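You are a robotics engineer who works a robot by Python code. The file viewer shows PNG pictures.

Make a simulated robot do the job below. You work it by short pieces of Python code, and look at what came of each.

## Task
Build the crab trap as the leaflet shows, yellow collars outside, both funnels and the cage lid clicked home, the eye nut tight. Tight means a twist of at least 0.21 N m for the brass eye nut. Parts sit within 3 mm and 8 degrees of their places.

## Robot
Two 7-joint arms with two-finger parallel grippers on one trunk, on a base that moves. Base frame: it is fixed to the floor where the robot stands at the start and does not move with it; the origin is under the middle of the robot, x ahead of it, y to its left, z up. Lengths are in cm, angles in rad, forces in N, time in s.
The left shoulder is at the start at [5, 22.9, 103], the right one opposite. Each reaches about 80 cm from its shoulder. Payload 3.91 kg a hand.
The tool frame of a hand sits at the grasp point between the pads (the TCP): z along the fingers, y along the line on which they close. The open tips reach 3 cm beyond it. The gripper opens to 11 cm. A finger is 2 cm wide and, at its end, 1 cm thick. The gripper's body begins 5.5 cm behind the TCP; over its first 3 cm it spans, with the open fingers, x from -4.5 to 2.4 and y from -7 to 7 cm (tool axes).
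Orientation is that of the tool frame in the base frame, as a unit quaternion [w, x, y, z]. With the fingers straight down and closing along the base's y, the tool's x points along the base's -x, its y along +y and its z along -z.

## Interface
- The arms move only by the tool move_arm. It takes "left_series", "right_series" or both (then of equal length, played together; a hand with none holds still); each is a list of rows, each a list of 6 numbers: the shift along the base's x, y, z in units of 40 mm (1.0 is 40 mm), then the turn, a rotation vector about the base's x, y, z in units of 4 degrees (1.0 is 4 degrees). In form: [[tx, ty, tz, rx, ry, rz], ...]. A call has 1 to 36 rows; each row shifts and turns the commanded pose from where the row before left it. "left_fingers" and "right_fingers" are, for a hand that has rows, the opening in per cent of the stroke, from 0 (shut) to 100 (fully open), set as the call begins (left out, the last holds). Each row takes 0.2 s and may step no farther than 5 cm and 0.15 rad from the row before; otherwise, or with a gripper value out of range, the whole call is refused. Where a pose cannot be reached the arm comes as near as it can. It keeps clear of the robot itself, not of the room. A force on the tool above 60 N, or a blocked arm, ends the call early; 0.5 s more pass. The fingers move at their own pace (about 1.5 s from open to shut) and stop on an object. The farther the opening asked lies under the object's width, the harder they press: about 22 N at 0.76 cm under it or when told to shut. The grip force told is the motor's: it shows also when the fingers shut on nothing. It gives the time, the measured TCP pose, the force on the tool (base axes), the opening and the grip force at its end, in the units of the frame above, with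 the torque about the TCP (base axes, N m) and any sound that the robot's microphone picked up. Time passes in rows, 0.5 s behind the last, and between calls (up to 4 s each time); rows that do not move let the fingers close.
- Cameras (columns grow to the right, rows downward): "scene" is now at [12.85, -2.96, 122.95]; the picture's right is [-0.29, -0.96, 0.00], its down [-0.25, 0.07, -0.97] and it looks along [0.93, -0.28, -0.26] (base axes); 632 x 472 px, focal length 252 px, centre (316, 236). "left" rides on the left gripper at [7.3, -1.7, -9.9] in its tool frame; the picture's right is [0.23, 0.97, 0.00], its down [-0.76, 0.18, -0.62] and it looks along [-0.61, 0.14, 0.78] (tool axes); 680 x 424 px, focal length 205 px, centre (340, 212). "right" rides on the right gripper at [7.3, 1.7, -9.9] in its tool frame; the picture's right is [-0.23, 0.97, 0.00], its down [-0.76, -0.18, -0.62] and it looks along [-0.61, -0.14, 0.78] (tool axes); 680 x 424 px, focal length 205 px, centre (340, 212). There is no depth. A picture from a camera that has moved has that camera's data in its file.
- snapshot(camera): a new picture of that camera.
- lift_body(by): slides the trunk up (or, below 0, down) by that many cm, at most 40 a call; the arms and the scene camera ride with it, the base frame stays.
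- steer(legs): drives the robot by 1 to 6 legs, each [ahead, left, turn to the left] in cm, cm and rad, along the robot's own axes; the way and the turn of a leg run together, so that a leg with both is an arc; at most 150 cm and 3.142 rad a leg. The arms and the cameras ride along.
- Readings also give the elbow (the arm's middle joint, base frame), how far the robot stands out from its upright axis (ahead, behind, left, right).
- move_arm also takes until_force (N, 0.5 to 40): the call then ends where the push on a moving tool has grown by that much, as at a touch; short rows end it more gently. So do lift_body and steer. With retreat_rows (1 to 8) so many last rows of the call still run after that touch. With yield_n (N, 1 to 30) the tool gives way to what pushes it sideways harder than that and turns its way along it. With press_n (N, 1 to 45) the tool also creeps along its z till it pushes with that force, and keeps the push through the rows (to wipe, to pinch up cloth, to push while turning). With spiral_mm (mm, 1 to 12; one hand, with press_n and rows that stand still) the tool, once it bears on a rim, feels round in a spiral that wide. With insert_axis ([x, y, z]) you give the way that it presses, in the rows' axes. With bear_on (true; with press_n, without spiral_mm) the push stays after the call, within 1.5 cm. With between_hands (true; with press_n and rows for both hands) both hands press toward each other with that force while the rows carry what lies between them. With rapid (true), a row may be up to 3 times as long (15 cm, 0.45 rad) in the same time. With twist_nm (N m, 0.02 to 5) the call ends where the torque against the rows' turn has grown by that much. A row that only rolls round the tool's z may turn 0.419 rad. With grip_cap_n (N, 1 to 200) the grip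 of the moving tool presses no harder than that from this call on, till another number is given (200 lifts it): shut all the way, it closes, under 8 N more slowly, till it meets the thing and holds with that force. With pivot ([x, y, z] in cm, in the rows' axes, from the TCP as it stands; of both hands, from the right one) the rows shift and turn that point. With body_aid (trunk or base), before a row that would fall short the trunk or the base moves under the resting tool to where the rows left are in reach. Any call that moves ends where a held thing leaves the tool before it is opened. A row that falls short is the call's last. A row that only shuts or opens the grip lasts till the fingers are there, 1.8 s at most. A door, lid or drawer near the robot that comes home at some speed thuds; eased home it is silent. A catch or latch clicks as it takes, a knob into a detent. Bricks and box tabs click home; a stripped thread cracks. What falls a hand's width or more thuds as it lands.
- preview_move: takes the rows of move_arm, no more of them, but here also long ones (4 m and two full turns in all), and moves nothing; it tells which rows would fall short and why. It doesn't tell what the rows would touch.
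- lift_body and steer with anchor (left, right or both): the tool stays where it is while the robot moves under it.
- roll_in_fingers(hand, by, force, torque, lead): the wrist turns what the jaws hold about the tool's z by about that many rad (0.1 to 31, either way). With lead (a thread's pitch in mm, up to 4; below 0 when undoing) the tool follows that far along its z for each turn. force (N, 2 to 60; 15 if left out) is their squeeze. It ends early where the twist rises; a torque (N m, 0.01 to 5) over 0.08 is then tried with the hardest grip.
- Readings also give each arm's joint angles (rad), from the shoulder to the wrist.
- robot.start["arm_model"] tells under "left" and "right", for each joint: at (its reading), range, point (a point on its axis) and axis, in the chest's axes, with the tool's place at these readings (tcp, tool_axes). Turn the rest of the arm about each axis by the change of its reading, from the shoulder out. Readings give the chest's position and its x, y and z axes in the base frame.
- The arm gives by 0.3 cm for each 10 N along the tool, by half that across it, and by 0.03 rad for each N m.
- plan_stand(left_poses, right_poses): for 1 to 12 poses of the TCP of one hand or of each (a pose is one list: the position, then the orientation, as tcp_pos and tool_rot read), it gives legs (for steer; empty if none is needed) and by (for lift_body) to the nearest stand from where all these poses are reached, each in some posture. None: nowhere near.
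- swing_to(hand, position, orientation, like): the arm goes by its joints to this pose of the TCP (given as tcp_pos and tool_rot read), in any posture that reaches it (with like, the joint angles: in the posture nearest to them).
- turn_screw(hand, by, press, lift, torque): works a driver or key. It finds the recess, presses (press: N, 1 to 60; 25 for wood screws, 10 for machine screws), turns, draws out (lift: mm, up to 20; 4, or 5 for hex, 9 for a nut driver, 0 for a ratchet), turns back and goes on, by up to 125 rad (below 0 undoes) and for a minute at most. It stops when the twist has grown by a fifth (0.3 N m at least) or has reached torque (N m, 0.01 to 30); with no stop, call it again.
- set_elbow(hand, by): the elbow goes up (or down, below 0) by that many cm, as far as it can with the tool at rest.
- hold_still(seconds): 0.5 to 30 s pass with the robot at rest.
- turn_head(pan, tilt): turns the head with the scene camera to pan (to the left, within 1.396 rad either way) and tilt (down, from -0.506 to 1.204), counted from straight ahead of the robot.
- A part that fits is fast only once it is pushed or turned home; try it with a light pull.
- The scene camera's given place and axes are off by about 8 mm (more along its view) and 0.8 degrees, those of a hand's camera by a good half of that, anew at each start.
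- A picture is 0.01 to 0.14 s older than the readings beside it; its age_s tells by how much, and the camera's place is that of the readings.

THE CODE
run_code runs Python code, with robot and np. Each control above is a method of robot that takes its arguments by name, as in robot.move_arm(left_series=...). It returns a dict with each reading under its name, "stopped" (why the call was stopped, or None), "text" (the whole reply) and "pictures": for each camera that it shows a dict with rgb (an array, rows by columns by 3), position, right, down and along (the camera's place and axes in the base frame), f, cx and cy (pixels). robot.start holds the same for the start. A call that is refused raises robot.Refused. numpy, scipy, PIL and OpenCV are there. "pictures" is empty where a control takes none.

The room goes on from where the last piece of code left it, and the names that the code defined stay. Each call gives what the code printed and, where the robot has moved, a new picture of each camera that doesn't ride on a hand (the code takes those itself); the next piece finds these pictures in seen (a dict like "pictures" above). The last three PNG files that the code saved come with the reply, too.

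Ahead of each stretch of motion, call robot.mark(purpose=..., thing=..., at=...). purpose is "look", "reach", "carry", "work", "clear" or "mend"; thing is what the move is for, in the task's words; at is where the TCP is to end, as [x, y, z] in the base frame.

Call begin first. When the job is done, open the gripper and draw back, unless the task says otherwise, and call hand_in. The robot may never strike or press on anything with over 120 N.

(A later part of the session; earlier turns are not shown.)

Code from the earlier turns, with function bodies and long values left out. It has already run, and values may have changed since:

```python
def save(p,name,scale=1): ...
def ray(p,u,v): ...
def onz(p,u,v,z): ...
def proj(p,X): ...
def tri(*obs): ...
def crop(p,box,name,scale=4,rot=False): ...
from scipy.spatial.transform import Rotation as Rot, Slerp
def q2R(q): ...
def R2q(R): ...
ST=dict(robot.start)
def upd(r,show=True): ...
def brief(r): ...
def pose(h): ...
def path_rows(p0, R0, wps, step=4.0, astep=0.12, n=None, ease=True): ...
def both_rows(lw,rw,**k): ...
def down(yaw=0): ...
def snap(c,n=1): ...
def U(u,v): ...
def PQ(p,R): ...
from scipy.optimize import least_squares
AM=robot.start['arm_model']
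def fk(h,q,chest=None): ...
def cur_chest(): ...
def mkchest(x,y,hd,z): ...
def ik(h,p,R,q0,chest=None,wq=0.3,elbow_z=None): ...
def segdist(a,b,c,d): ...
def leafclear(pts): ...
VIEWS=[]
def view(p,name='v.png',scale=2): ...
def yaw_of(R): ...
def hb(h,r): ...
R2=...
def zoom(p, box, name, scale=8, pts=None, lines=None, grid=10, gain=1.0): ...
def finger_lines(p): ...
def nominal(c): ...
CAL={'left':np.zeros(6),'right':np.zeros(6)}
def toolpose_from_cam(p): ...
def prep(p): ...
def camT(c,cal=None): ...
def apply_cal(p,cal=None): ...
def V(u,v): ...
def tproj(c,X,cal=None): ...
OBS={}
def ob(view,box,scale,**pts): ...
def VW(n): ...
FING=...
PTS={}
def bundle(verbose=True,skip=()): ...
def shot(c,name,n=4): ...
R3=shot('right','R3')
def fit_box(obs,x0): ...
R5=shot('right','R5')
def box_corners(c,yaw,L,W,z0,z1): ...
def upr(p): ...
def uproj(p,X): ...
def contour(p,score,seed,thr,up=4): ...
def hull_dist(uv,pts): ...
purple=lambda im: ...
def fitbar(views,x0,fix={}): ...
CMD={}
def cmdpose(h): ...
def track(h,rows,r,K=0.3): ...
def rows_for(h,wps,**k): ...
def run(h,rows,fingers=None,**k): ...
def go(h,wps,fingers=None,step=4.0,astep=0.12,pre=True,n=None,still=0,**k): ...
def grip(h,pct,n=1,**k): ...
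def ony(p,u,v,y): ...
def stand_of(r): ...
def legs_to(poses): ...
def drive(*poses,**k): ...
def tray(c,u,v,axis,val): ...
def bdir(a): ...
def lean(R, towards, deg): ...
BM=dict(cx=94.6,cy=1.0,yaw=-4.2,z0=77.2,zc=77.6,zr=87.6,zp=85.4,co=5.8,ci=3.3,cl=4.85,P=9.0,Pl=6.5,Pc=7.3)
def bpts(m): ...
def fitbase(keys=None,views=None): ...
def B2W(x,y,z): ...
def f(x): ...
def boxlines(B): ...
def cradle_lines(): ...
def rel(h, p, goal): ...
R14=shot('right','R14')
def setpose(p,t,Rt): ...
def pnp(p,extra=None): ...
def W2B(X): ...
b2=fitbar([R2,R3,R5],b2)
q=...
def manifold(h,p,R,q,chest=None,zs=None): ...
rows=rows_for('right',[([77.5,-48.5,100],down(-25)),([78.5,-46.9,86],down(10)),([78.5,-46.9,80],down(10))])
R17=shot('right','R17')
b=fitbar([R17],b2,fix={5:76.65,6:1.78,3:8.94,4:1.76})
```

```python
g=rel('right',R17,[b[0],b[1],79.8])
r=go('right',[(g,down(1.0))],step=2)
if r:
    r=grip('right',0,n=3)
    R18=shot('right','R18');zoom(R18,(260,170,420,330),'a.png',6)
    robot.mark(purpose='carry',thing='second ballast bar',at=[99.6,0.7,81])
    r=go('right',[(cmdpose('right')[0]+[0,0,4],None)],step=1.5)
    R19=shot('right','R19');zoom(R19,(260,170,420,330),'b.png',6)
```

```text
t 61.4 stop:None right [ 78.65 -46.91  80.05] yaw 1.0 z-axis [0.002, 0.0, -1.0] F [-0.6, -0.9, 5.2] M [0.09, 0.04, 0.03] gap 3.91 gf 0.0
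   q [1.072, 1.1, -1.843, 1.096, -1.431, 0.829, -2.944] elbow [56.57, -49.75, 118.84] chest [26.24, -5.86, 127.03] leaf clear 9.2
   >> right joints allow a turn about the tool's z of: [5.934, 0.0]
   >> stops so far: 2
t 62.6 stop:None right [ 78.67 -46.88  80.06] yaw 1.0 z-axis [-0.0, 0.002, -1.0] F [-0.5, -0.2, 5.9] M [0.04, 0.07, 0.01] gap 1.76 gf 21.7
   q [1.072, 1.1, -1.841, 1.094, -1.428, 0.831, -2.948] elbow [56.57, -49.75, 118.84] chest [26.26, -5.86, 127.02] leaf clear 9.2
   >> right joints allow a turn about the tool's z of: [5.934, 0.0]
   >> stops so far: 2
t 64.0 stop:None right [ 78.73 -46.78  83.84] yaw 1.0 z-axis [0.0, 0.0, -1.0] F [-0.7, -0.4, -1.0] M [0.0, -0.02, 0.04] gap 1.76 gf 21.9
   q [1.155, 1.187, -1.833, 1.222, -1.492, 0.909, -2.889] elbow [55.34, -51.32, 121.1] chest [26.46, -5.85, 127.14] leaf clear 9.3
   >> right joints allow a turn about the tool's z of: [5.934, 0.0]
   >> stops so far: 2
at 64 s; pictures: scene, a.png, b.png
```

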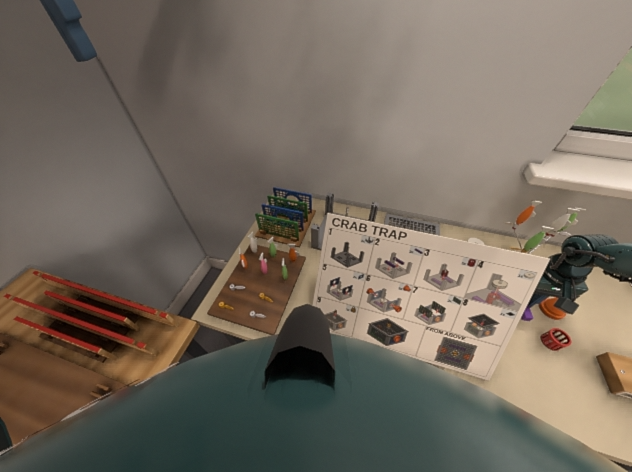

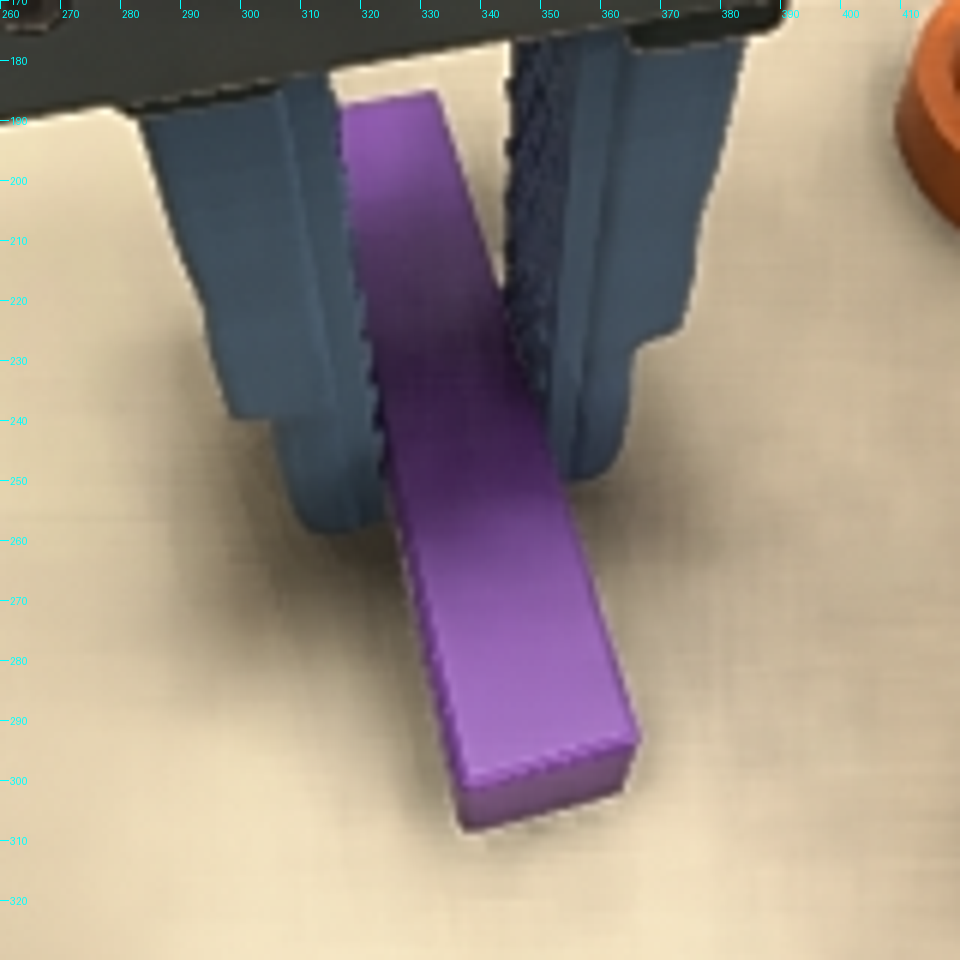

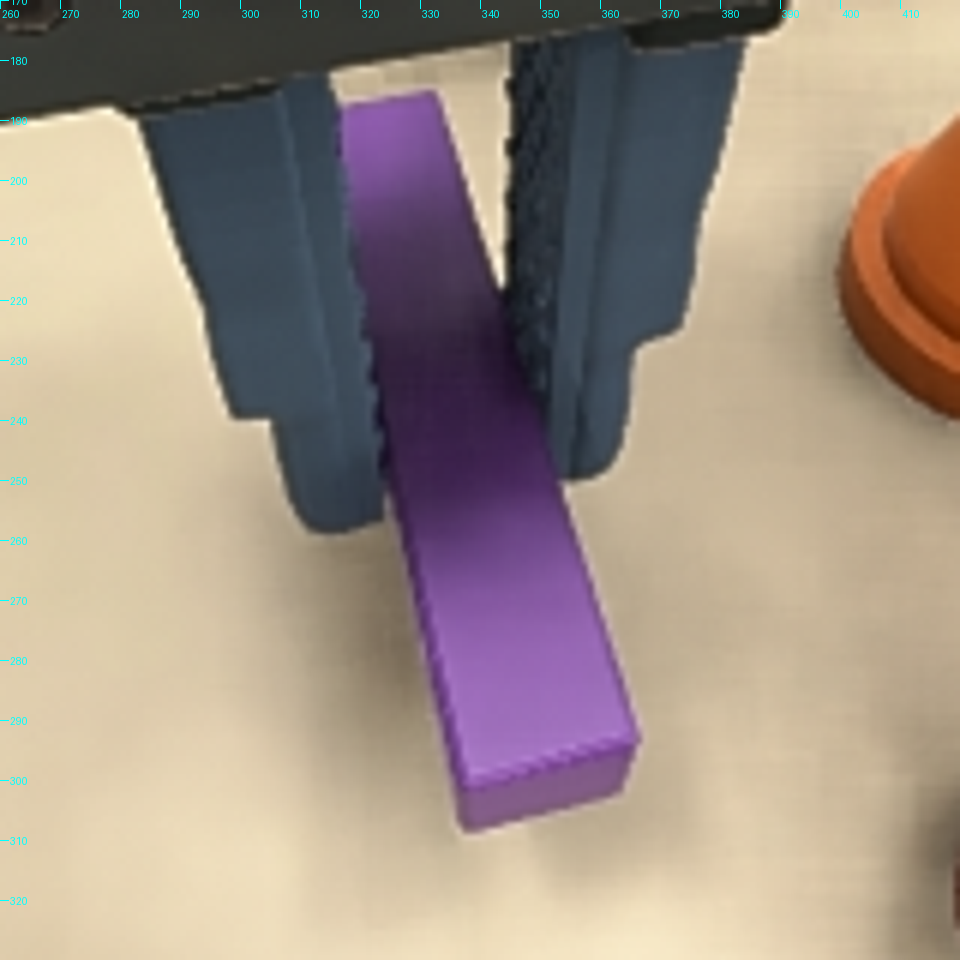

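```python
FING['right']+=[(1.76,1,1,323.7,256.7)]
ob('R17',(0,0),2,f1=(881,377),cg=(925,636),cgh=(884,646),roofh=(191,309),b2a=(651,433),b2b=(616,444),b2c=(684,627),b2d=(728,613),footR=(474,573))
ZPRI={'b2a':78.8,'b2b':78.8,'b1a':78.8,'b1b':78.8,'b1c':78.8}
def bundle(verbose=True,skip=()):
    names=[k for k,o in OBS.items() if len(o)>=2 and k not in skip]
    vs=sorted({o[0] for k in names for o in OBS[k]});vi={v:i for i,v in enumerate(vs)}
    for v in vs: prep(VW(v))
    base={v:toolpose_from_cam(VW(v)) for v in vs};cam={v:VW(v)['cam'] for v in vs}
    X0=[PTS[k] if k in PTS else tri(*[(VW(v),*V(u,w)) for v,u,w in OBS[k]])[0] for k in names]
    N=15
    x0=np.r_[CAL['right'],CAL['left'],0.94,0.05,0.05,np.zeros(6*len(vs)),np.ravel(X0)]
    idx={v:np.array([(i,u,w) for i,k in enumerate(names) for vv,u,w in OBS[k] if vv==v]) for v in vs}
    zi=[names.index(k) for k in ZPRI if k in names];zv=np.array([ZPRI[k] for k in ZPRI if k in names])
    def f(x,det=False):
        cal={'right':x[:6],'left':x[6:12]};hw=x[12];off={'right':x[13],'left':x[14]};dv=x[N:N+6*len(vs)].reshape(-1,6);X=x[N+6*len(vs):].reshape(-1,3)
        e=[x[:3]/0.4,x[3:6]/0.008,x[6:9]/0.4,x[9:12]/0.008,[(hw-1)/0.1,x[13]/0.1,(x[14]-x[13])/0.03],(dv[:,:3]/0.08).ravel(),(dv[:,3:]/0.0015).ravel(),(X[zi,2]-zv)/0.15];D={}
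        for c in FING:
            if not FING[c]: continue
            a=np.array(FING[c]);r=tproj(c,np.c_[a[:,2]*hw,a[:,1]*(a[:,0]/2+off[c]),np.full(len(a),2.95)],cal[c])-a[:,3:];e.append(r.ravel()/0.7)
            if det:
                for j in range(len(a)): D[(c,)+tuple(FING[c][j][:3])]=r[j]
        for v in vs:
            t,Rt=base[v];d=dv[vi[v]];Rt=Rot.from_rotvec(d[3:])*Rt;a=idx[v]
            r=tproj(cam[v],Rt.inv().apply(X[a[:,0].astype(int)]-t-d[:3]),cal[cam[v]])-a[:,1:]
            e.append((r/0.5).ravel())
            if det:
                for j,i in enumerate(a[:,0].astype(int)): D[(v,names[i])]=r[j]
        return D if det else np.concatenate(e)
    s=least_squares(f,x0,loss='soft_l1',f_scale=2.0,x_scale='jac',max_nfev=25)
    x=s.x;CAL['right']=x[:6].copy();CAL['left']=x[6:12].copy()
    sd=np.sqrt(np.diag(np.linalg.inv(s.jac.T@s.jac)))
    X=x[N+6*len(vs):].reshape(-1,3)
    for k,Xk in zip(names,X): PTS[k]=Xk
    for p in VIEWS: apply_cal(p)
    dv=x[N:N+6*len(vs)].reshape(-1,6)
    for v in vs:
        p=VW(v);d=dv[vi[v]];setpose(p,p['tcp']+d[:3],Rot.from_rotvec(d[3:])*p['R'])
    D=f(x,True)
    print('right',x[:3],np.degrees(x[3:6]),'sd',sd[:3],np.degrees(sd[3:6]));print('left',x[6:9],np.degrees(x[9:12]),'sd',sd[6:9],np.degrees(sd[9:12]),'hw,off',x[12:15])
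    print('rms',np.sqrt(np.mean([r@r for r in D.values()])).round(2),'big',{k:r.round(1).tolist() for k,r in D.items() if np.linalg.norm(r)>1.2})
    if verbose:
        for k in (names if verbose is True else verbose): print(' ',k,PTS[k])
bundle(verbose=['b2a','b2b','b2c','b2d','b1a','cg','cgh','f1','f2','disc','roofh','smp','nrb','foot']);fitbase()
b2=fitbar([R2,R3,R5,R17],b2)
def bar_in_hand(uv):
    def f(x):
        xc,yc,zt,zb,L=x
        X=np.array([[xc-L/2,yc-.9,zt],[xc+L/2,yc-.9,zt],[xc+L/2,yc+.9,zt],[xc+L/2,yc+.9,zb],[xc+L/2,yc-.9,zb]])
        return np.r_[(tproj('right',X)-uv).ravel(),(L-8.96)*20,(zb-zt-1.8)*20]
    s=least_squares(f,[0,0,1.6,3.2,9]);print(s.x,s.fun);return s.x
x1=bar_in_hand(np.array([(333.7,186.5),(366.9,295.2),(336.3,303.5),(337.6,311),(363.5,304.3)]))
x2=bar_in_hand(np.array([(437,90),(641,738),(458,789),(465,835),(622,791)])/6+[260,170])
pnp(R14);print(W2B(R14['tcp']+R14['R'].apply([x1[0],x1[1],x1[3]])))
r=go('right',[([78.7,-48,96],down(-8)),([76,-47,114],down(-125))],step=3.3)
```

```text
right [ 0.32 -0.31 -0.62] [-0.14  0.17  0.28] sd [0.05 0.03 0.07] [0.09 0.09 0.1 ]
left [0.25 0.17 0.13] [-0.11  0.46  0.5 ] sd [0.34 0.29 0.34] [0.22 0.26 0.23] hw,off [0.96 0.09 0.09]
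rms 0.39 big {('R5', 'b2a'): [-0.1, -1.2]}
  b2a [ 82.97 -46.84  78.71]
  b2b [ 82.61 -45.22  78.77]
  b2c [ 74.12 -46.73  78.32]
  b2d [ 74.23 -48.37  78.62]
  b1a [ 66.01 -56.44  78.82]
  cg [ 71.87 -53.88  80.67]
  cgh [ 72.12 -54.14  77.15]
  f1 [ 81.37 -57.04  82.08]
  f2 [ 94.01 -64.53  82.04]
  disc [100.3  -40.98  78.12]
  roofh [ 98.06 -20.51  79.3 ]
  smp [ 89.51 -55.94  77.12]
  nrb [ 63.05 -62.99  77.07]
  foot [80.38  3.61 77.31]
{'cx': 94.48, 'cy': 1.16, 'yaw': -4.23, 'z0': 78.01, 'zc': 78.46, 'zr': 89.53, 'zp': 86.52, 'co': 5.84, 'ci': 3.36, 'cl': 4.82, 'P': 8.78, 'Pl': 6.51, 'Pc': 7.22} rms 0.54
[ 78.52 -46.8   10.     8.92   1.74  76.95   1.76] rms 0.22
[ 0.09 -0.01  1.6   3.41  8.97] [-0.2   0.33  0.27  0.23 -0.03 -0.24 -0.87  0.1   0.77 -0.33  0.11  0.12]
[-0.   -0.02  1.5   3.3   8.97] [ 0.55  0.2   0.23  0.24 -0.22 -0.47 -0.91 -0.06  0.51  0.17  0.15  0.02]
pnp R14 shift [-0.02  0.07 -0.02] rot [-0.07  0.05 -0.01] tcp [89.35  1.47 81.87] {'rodb': [0.1, -0.1], 'cBL1': [0.4, 0.2], 'cBL2': [-0.1, 0.1], 'cBR1': [-0.4, -0.2], 'cFL1': [0.0, 0.1], 'cFL2': [0.1, -0.8], 'pFLa': [0.2, 0.1], 'pFLb': [-0.4, -0.0], 'pFLc': [0.2, 0.2]}
[-4.56  0.01 78.51]
t 69.1 stop:None right [ 76.01 -46.94 113.95] yaw -124.7 z-axis [0.002, 0.001, -1.0] F [-0.2, -0.3, -2.4] M [0.0, 0.0, 0.0] gap 1.76 gf 22.2
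   q [1.599, 1.515, -1.424, 1.648, -1.555, 1.744, -0.586] elbow [47.63, -56.04, 127.9] chest [26.46, -5.93, 127.29] leaf clear 25.3
   >> right joints allow a turn about the tool's z of: [3.491, -2.269]
   >> stops so far: 2
at 69 s; pictures: scene
```

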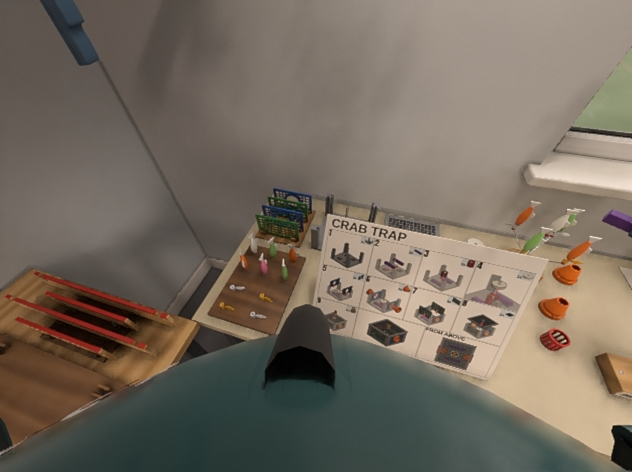

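```python
TZ=77.0
r=drive((26.7,0,59))
def lift(by,**k):
    r=robot.lift_body(by=by,**k);upd(r);CMD.clear();return r
r=lift(-6)
BY=BM['yaw'];cc=(BM['co']+BM['ci'])/2
Rp=lean(down(BY-90),bdir(0),8.5);bar_t=np.array([x2[0],x2[1],x2[3]])
goal=B2W(cc-0.035,0,BM['z0']+0.135)-Rp.apply(bar_t);print(goal)
q=np.array(ST['right_joint angles'])
for z in(20,10,2,0):
    q,e,ea,pts=ik('right',goal+[0,0,z],Rp,q);print(z,round(e,2),q,pts[3],round(leafclear(pts),1))
r=go('right',[(goal+[0,0,13],Rp)],step=3)
R20=shot('right','R20');view(R20,'r.png')
```

```text
t 72.0 stopped: None
  left [23.34, 48.48, 136.93] [0.0, -0.492, 0.871, 0.0] F [-0.6, -0.7, 0.9] M [0.01, 0.0, 0.01] gap 10.99 gf 0.2
  right [90.73, 5.81, 113.91] [-0.001, 0.642, 0.767, -0.001] F [-1.4, -0.1, -2.2] M [-0.01, 0.02, 0.0] gap 1.76 gf 22.2
  >> stops so far: 2
  robot [26.51, -0.38, 1.03] deg 59.0 chest [26.6, -0.11, 127.28] elbows [-2.61, 38.88, 144.59] [77.07, -20.57, 127.82] out [47.5, 29.5, 52.2, 58.8]
t 73.3 stopped: None
  left [23.31, 48.5, 130.96] [0.001, -0.492, 0.871, 0.001] F [-0.7, -0.1, 0.2] M [-0.02, 0.02, -0.03] gap 10.99 gf 0.0
  right [90.73, 5.84, 107.95] [-0.001, 0.642, 0.767, -0.001] F [0.1, -0.8, -1.1] M [0.03, -0.02, 0.0] gap 1.76 gf 21.8
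  >> stops so far: 2
[99.55  0.79 81.41]
20 0.0 [ 1.44  1.42 -1.45  1.1  -1.48  1.65 -0.78] [ 78.43 -17.63 120.88] 17.1
10 0.0 [ 1.22  1.35 -1.53  1.02 -1.37  1.39 -0.84] [ 78.78 -16.06 118.66] 15.0
2 0.0 [ 1.05  1.22 -1.55  0.84 -1.28  1.22 -0.94] [ 78.95 -13.03 115.3 ] 11.5
0 0.0 [ 1.01  1.17 -1.55  0.76 -1.25  1.19 -0.97] [ 78.85 -11.98 114.14] 10.4
t 75.3 stop:None right [99.52  0.79 94.46] yaw -94.2 z-axis [-0.142, 0.007, -0.99] F [0.1, -0.5, -1.9] M [0.02, -0.01, -0.02] gap 1.76 gf 22.3
   q [1.286, 1.381, -1.508, 1.061, -1.412, 1.459, -0.813] elbow [78.37, -16.63, 119.68] chest [26.8, -0.25, 121.55] leaf clear 15.9
   >> right joints allow a turn about the tool's z of: [3.84, -2.094]
   >> stops so far: 2
at 75 s; pictures: scene, r.png
```

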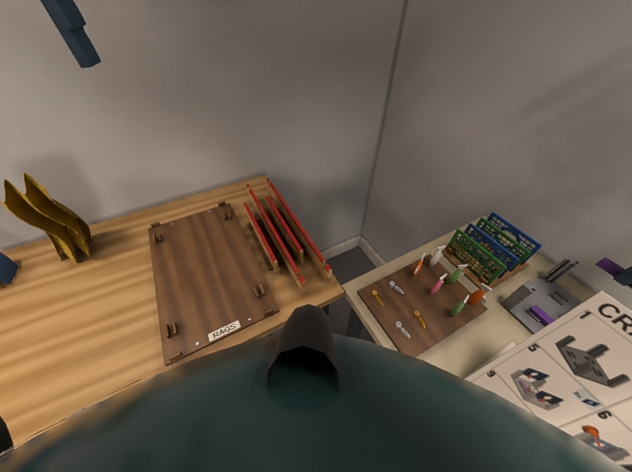

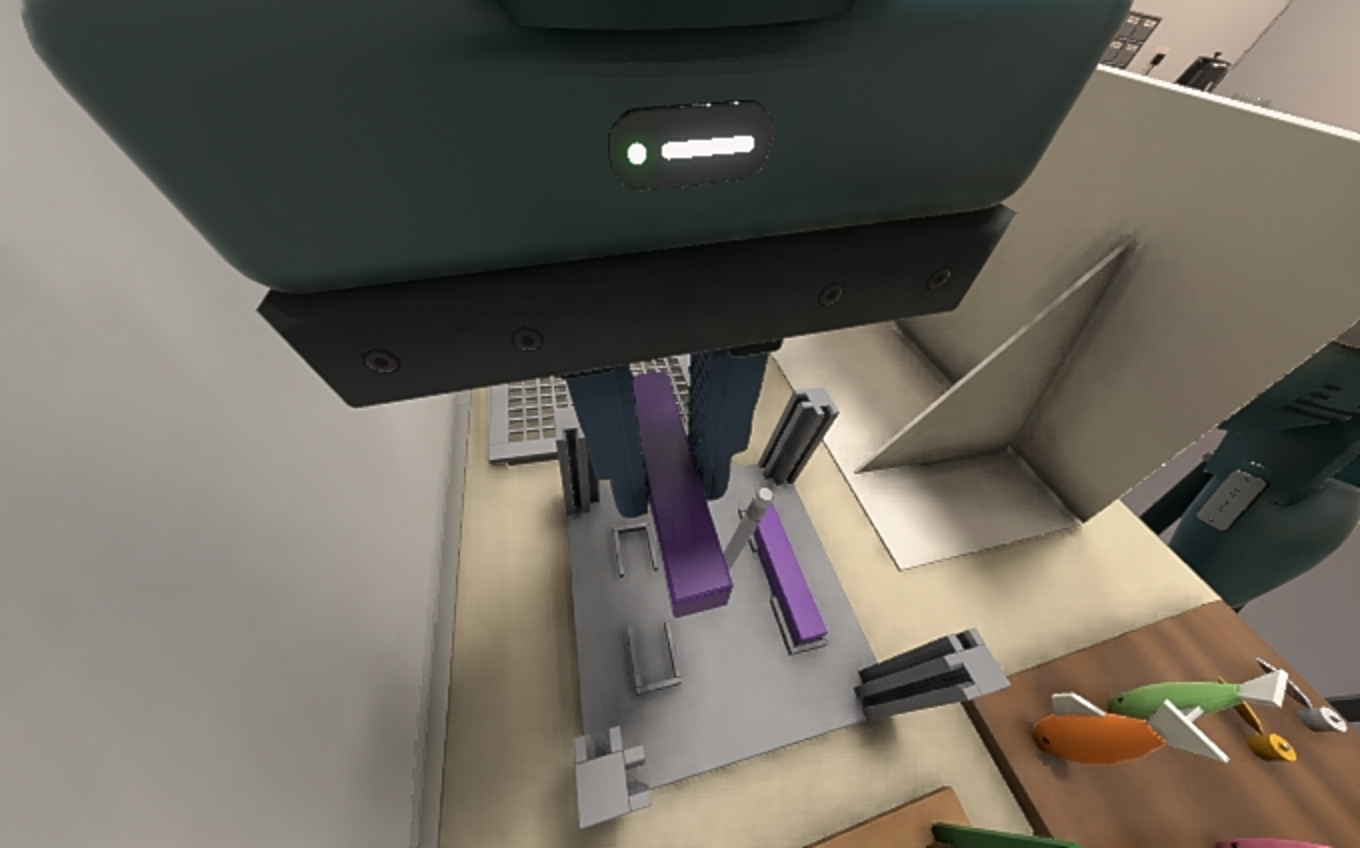

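```python
r=go('right',[(goal+[0,0,1.2],Rp)],step=2.5)
R21=shot('right','R21');bp=list(bpts(BM).values())
zoom(R21,(200,230,460,424),'a.png',5.5,gain=1.4,pts=bp)
zoom(R21,(440,200,680,424),'b.png',5,gain=1.2,pts=bp)
zoom(R20,(270,180,520,424),'c.png',5,gain=1.2,pts=bp)
```

```text
t 77.1 stop:None right [99.47  0.77 83.29] yaw -94.1 z-axis [-0.159, 0.016, -0.987] F [-1.0, 0.5, 13.2] M [0.09, 0.64, 0.03] gap 1.76 gf 22.0
   q [1.087, 1.201, -1.625, 0.796, -1.216, 1.223, -0.974] elbow [79.13, -12.37, 115.33] chest [26.49, -0.09, 121.44] leaf clear 11.4
   >> right joints allow a turn about the tool's z of: [4.014, -1.92]
   >> stops so far: 2
at 77 s; pictures: scene, a.png, b.png, c.png
```

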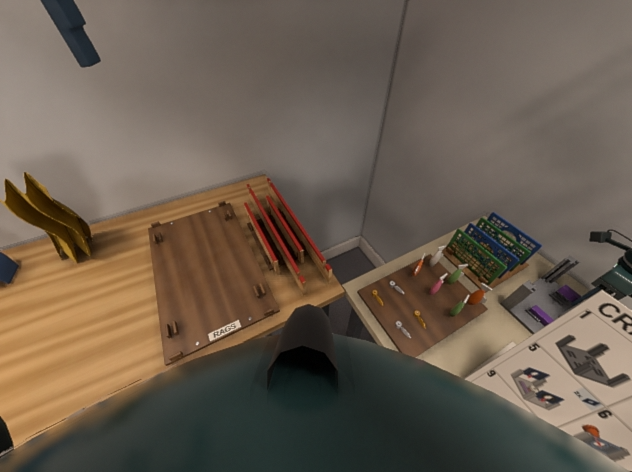

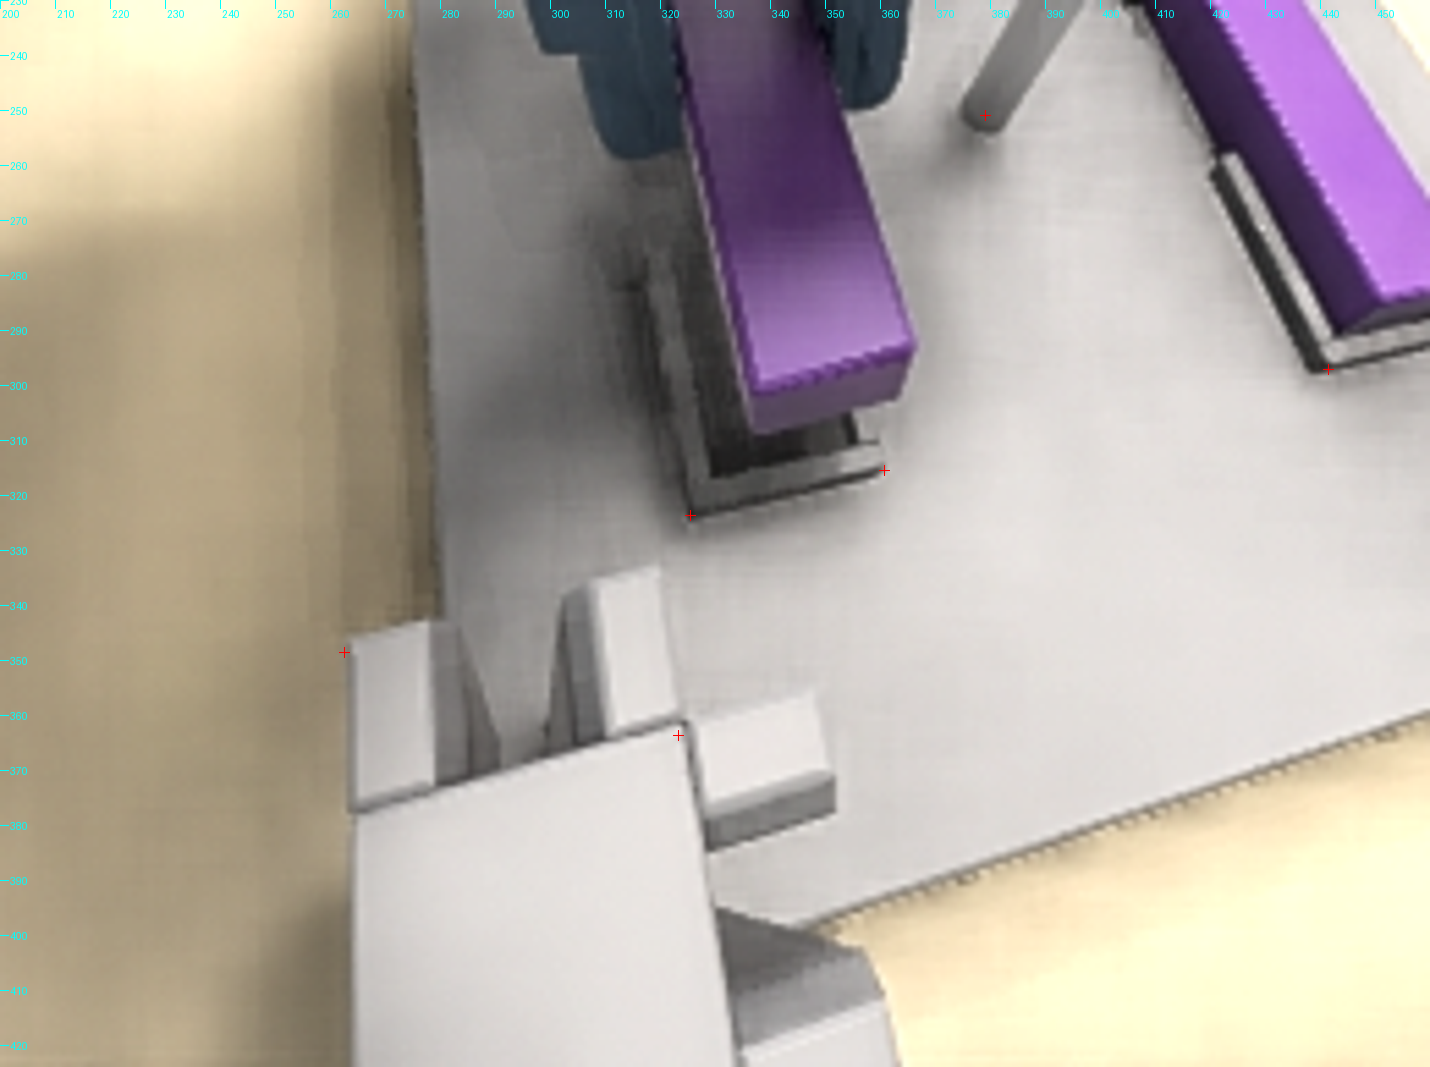

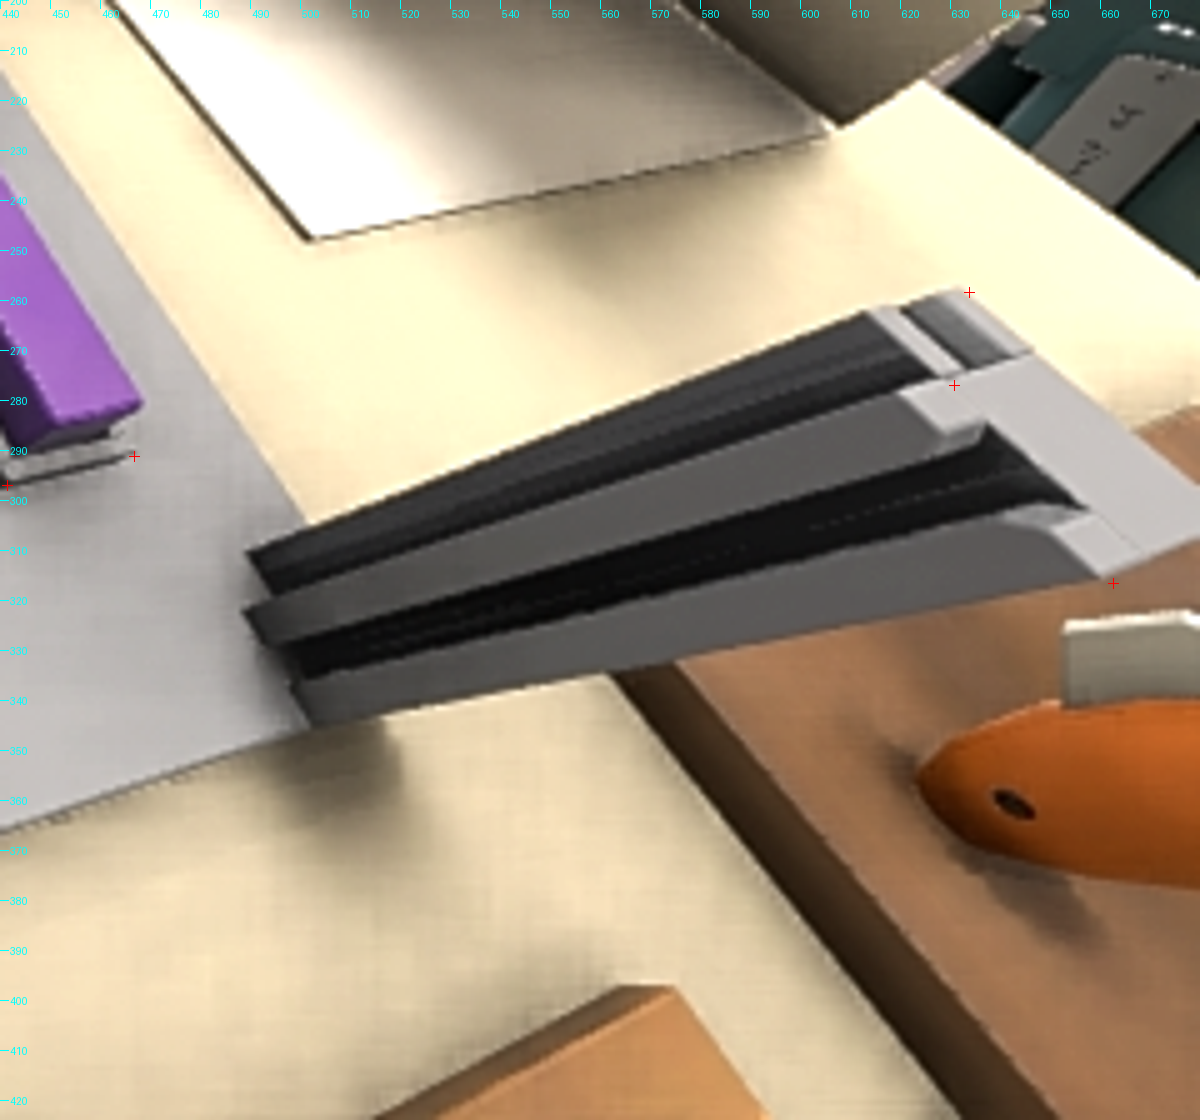

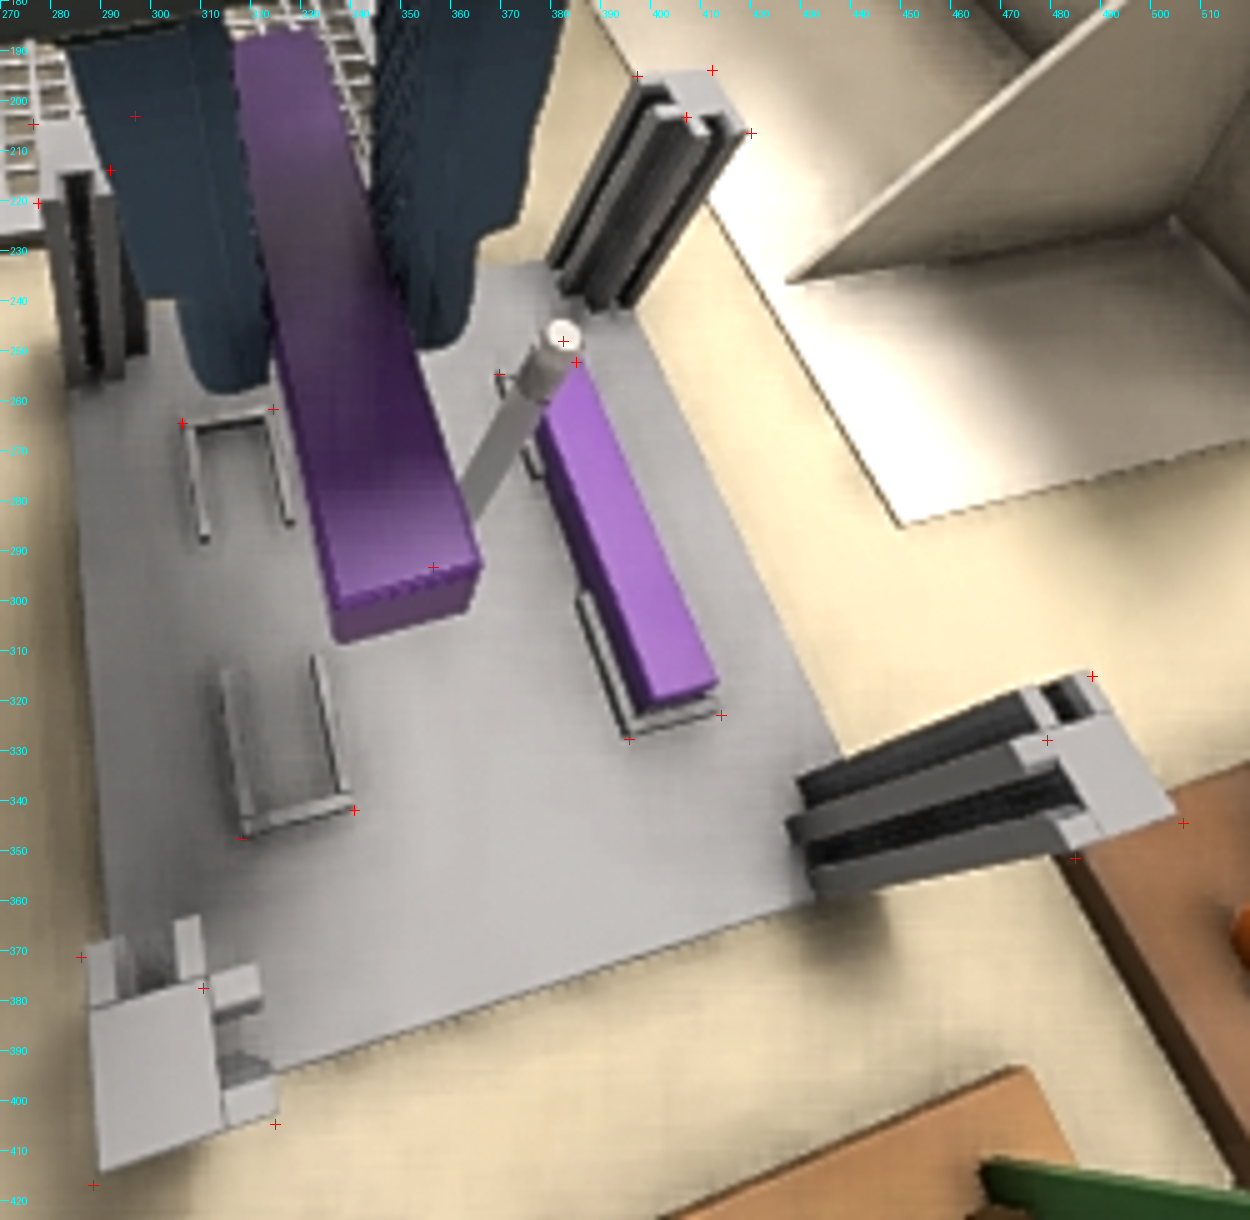

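```python
ob('R20',(270,180),5,rodt=(563,335),cBL1=(244,834),cBL2=(353,806),cBR1=(183,421),cBR2=(273,408),cFL1=(630,733),cFL2=(719,708),pFLo=(1177,814),pFLa=(1089,670),pFLb=(1072,849),pFLc=(1046,734),pBLo=(101,1173),pBLa=(85,946),pBLb=(277,1111),pBLc=(208,978),pFRo=(710,70),pFRa=(749,130),pFRb=(636,76),foot=(901,528))
ob('R21',(200,230),5.5,cBL1=(691,513),cBL2=(885,468),rodb=(986,113),cFL1=(1326,365),pBLa=(347,638),pBLc=(686,723))
ob('R21',(440,200),5,pFLa=(960,287),pFLb=(1103,577),foot=(309,240),cFL2=(134,453))
bundle(verbose=False);fitbase()
print(tray('right',178,203.5,2,-5.5),tray('right',477,155,2,-5.5))
BY=BM['yaw'];cc=(BM['co']+BM['ci'])/2
x2=bar_in_hand(np.array([(437,90),(641,738),(458,789),(465,835),(622,791)])/6+[260,170]);bar_t=np.array([x2[0],x2[1],x2[3]])
Rp=lean(down(BY-90),bdir(0),11.5)
goal=B2W(cc-0.04,0,BM['z0']+0.18)-Rp.apply(bar_t);print(goal,CMD['right'][0])
robot.mark(purpose='mend',thing='second ballast bar',at=list(map(float,goal)))
r=go('right',[(goal+[0,0,2.2],Rp),(goal+[0,0,0.9],Rp)],step=0.8,astep=0.05)
R22=shot('right','R22');bp=list(bpts(BM).values())
zoom(R22,(240,230,480,424),'a.png',6,gain=1.4,pts=bp)
```

```text
right [ 0.32 -0.31 -0.62] [-0.14  0.17  0.3 ] sd [0.05 0.03 0.07] [0.08 0.09 0.09]
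left [0.27 0.2  0.02] [-0.11  0.52  0.47] sd [0.34 0.29 0.33] [0.22 0.26 0.22] hw,off [0.96 0.08 0.08]
rms 0.4 big {('R5', 'b2a'): [-0.1, -1.2]}
{'cx': 94.47, 'cy': 1.15, 'yaw': -4.24, 'z0': 78.05, 'zc': 78.48, 'zr': 89.57, 'zp': 86.54, 'co': 5.83, 'ci': 3.35, 'cl': 4.81, 'P': 8.76, 'Pl': 6.5, 'Pc': 7.2} rms 0.5
[ 2.25  5.45 -5.5 ] [ 2.27 -5.46 -5.5 ]
[-0.   -0.02  1.51  3.31  8.97] [ 0.51  0.21  0.23  0.23 -0.21 -0.46 -0.9  -0.05  0.51  0.16  0.15  0.02]
[99.69  0.77 81.47] [99.55  0.79 82.61]
t 78.5 stop:None right [99.64  0.8  82.29] yaw -94.1 z-axis [-0.195, 0.017, -0.981] F [-1.3, -1.1, -1.5] M [-0.03, 0.01, 0.02] gap 1.76 gf 21.6
   q [1.063, 1.141, -1.611, 0.681, -1.178, 1.262, -1.038] elbow [78.95, -11.04, 114.1] chest [26.72, -0.15, 121.48] leaf clear 10.6
   >> right joints allow a turn about the tool's z of: [4.014, -1.92]
   >> stops so far: 2
at 78 s; pictures: scene, a.png
```

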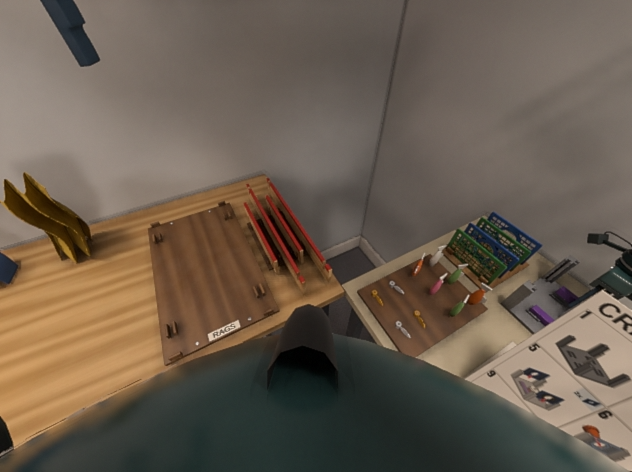

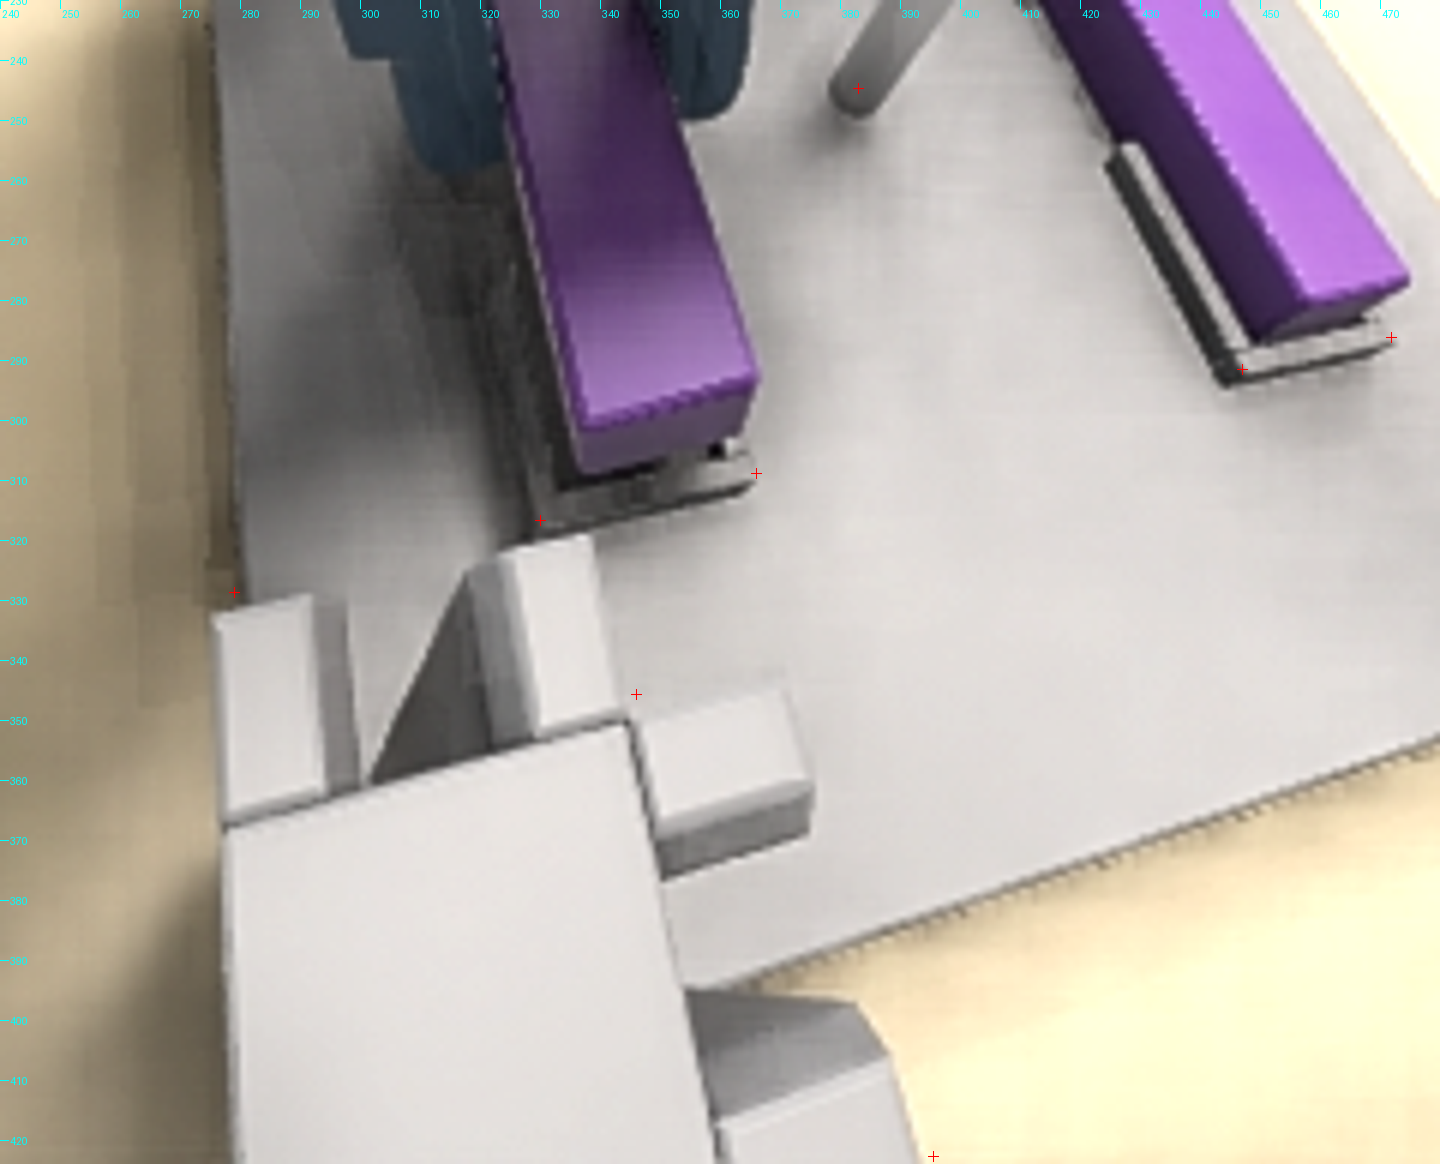

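```python
ob('R22',(240,230),6,cBL1=(535,531),cBL2=(757,480),rodb=(854,95),cFL1=(1240,374),cFL2=(1391,341),pBLa=(212,616),pBLc=(628,722))
pnp(R22)
print('bar centre in base',W2B(R22['tcp']+R22['R'].apply(bar_t)),'yaw',yaw_of(R22['R'])+90-BM['yaw'])
goal=B2W(cc-0.04,0,BM['z0']+0.18)-R22['R'].apply(bar_t);d=goal-R22['tcp'];print(d)
rows=[[d[0]/4,d[1]/4,-0.1/4,0,0,0]]+[[0,0,-0.12/4,0,0,0]]*9
r=run('right',rows,until_force=5)
R23=shot('right','R23');zoom(R23,(310,250,400,330),'c.png',12,gain=2.0)
```

```text
pnp R22 shift [-0.09 -0.07 -0.04] rot [-0.    0.02 -0.06] tcp [99.6   0.77 82.35] {'rodb': [0.3, -0.4], 'cBL1': [-0.1, -0.3], 'cBL2': [-0.6, 0.2], 'cFL1': [0.3, 0.2], 'cFL2': [0.2, 0.3], 'pBLa': [0.4, 0.1], 'pBLc': [-0.4, -0.2]}
bar centre in base [ 4.48  0.01 79.11] yaw 0.041058933672354136
[ 0.08 -0.01 -0.88]
t 80.8 stop:stopped in row 9 (right hand): the force on the tool changed by as much as was asked; the commanded pose now lies on the row's line, as far along as the tool got right [99.75  0.7  81.72] yaw -94.2 z-axis [-0.198, 0.017, -0.98] F [-0.1, -0.5, -1.6] M [0.03, -0.03, -0.01] gap 1.76 gf 22.4
   q [1.047, 1.119, -1.606, 0.637, -1.166, 1.264, -1.061] elbow [78.67, -10.19, 113.7] chest [26.72, -0.13, 121.47] leaf clear 10.1
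   >> right joints allow a turn about the tool's z of: [4.014, -1.92]
   >> stops so far: 2
   >> stopped in row 9 (right hand): the force on the tool changed by as much as was asked; the commanded pose now lies on the row's line, as far along as the tool got
at 81 s; pictures: scene, c.png
```

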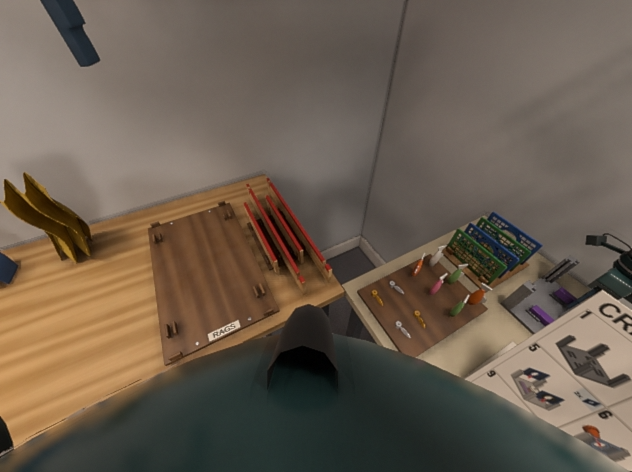

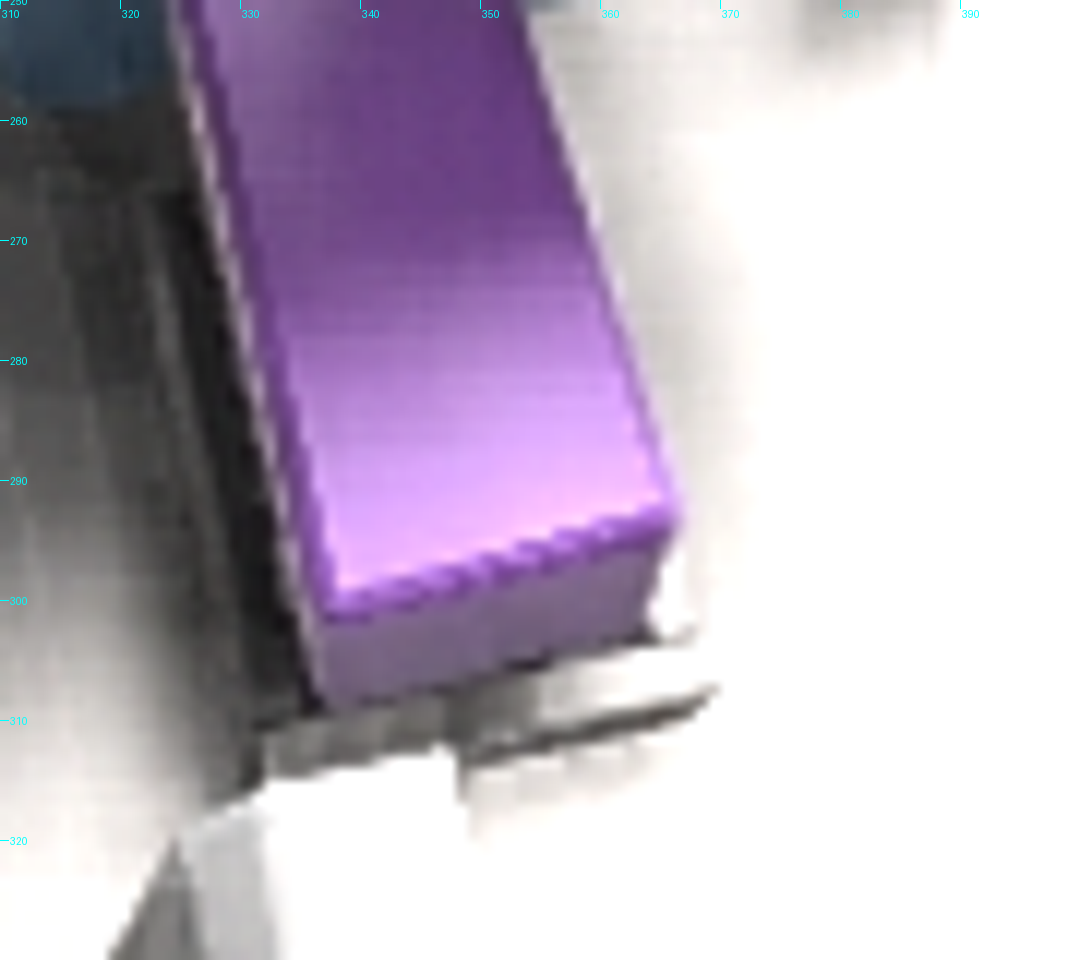

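```python
rows=[list((-0.065*bdir(90)+[0,0,0.02])/4)+[0,0,0]]+[[0,0,-0.1/4,0,0,0]]*9
r=run('right',rows,until_force=5)
R24=shot('right','R24');zoom(R24,(310,250,400,330),'c.png',12,gain=1.5)
```

```text
t 82.3 stop:stopped in row 5 (right hand): the force on the tool changed by as much as was asked; the commanded pose now lies on the row's line, as far along as the tool got right [99.76  0.65 81.68] yaw -94.2 z-axis [-0.198, 0.026, -0.98] F [-0.4, -0.3, -0.6] M [0.1, 0.02, -0.03] gap 1.76 gf 21.5
   q [1.04, 1.121, -1.6, 0.639, -1.159, 1.258, -1.068] elbow [78.86, -10.4, 113.38] chest [26.69, -0.15, 121.47] leaf clear 10.0
   >> right joints allow a turn about the tool's z of: [4.014, -1.92]
   >> stops so far: 2
   >> stopped in row 5 (right hand): the force on the tool changed by as much as was asked; the commanded pose now lies on the row's line, as far along as the tool got
at 82 s; pictures: scene, c.png
```

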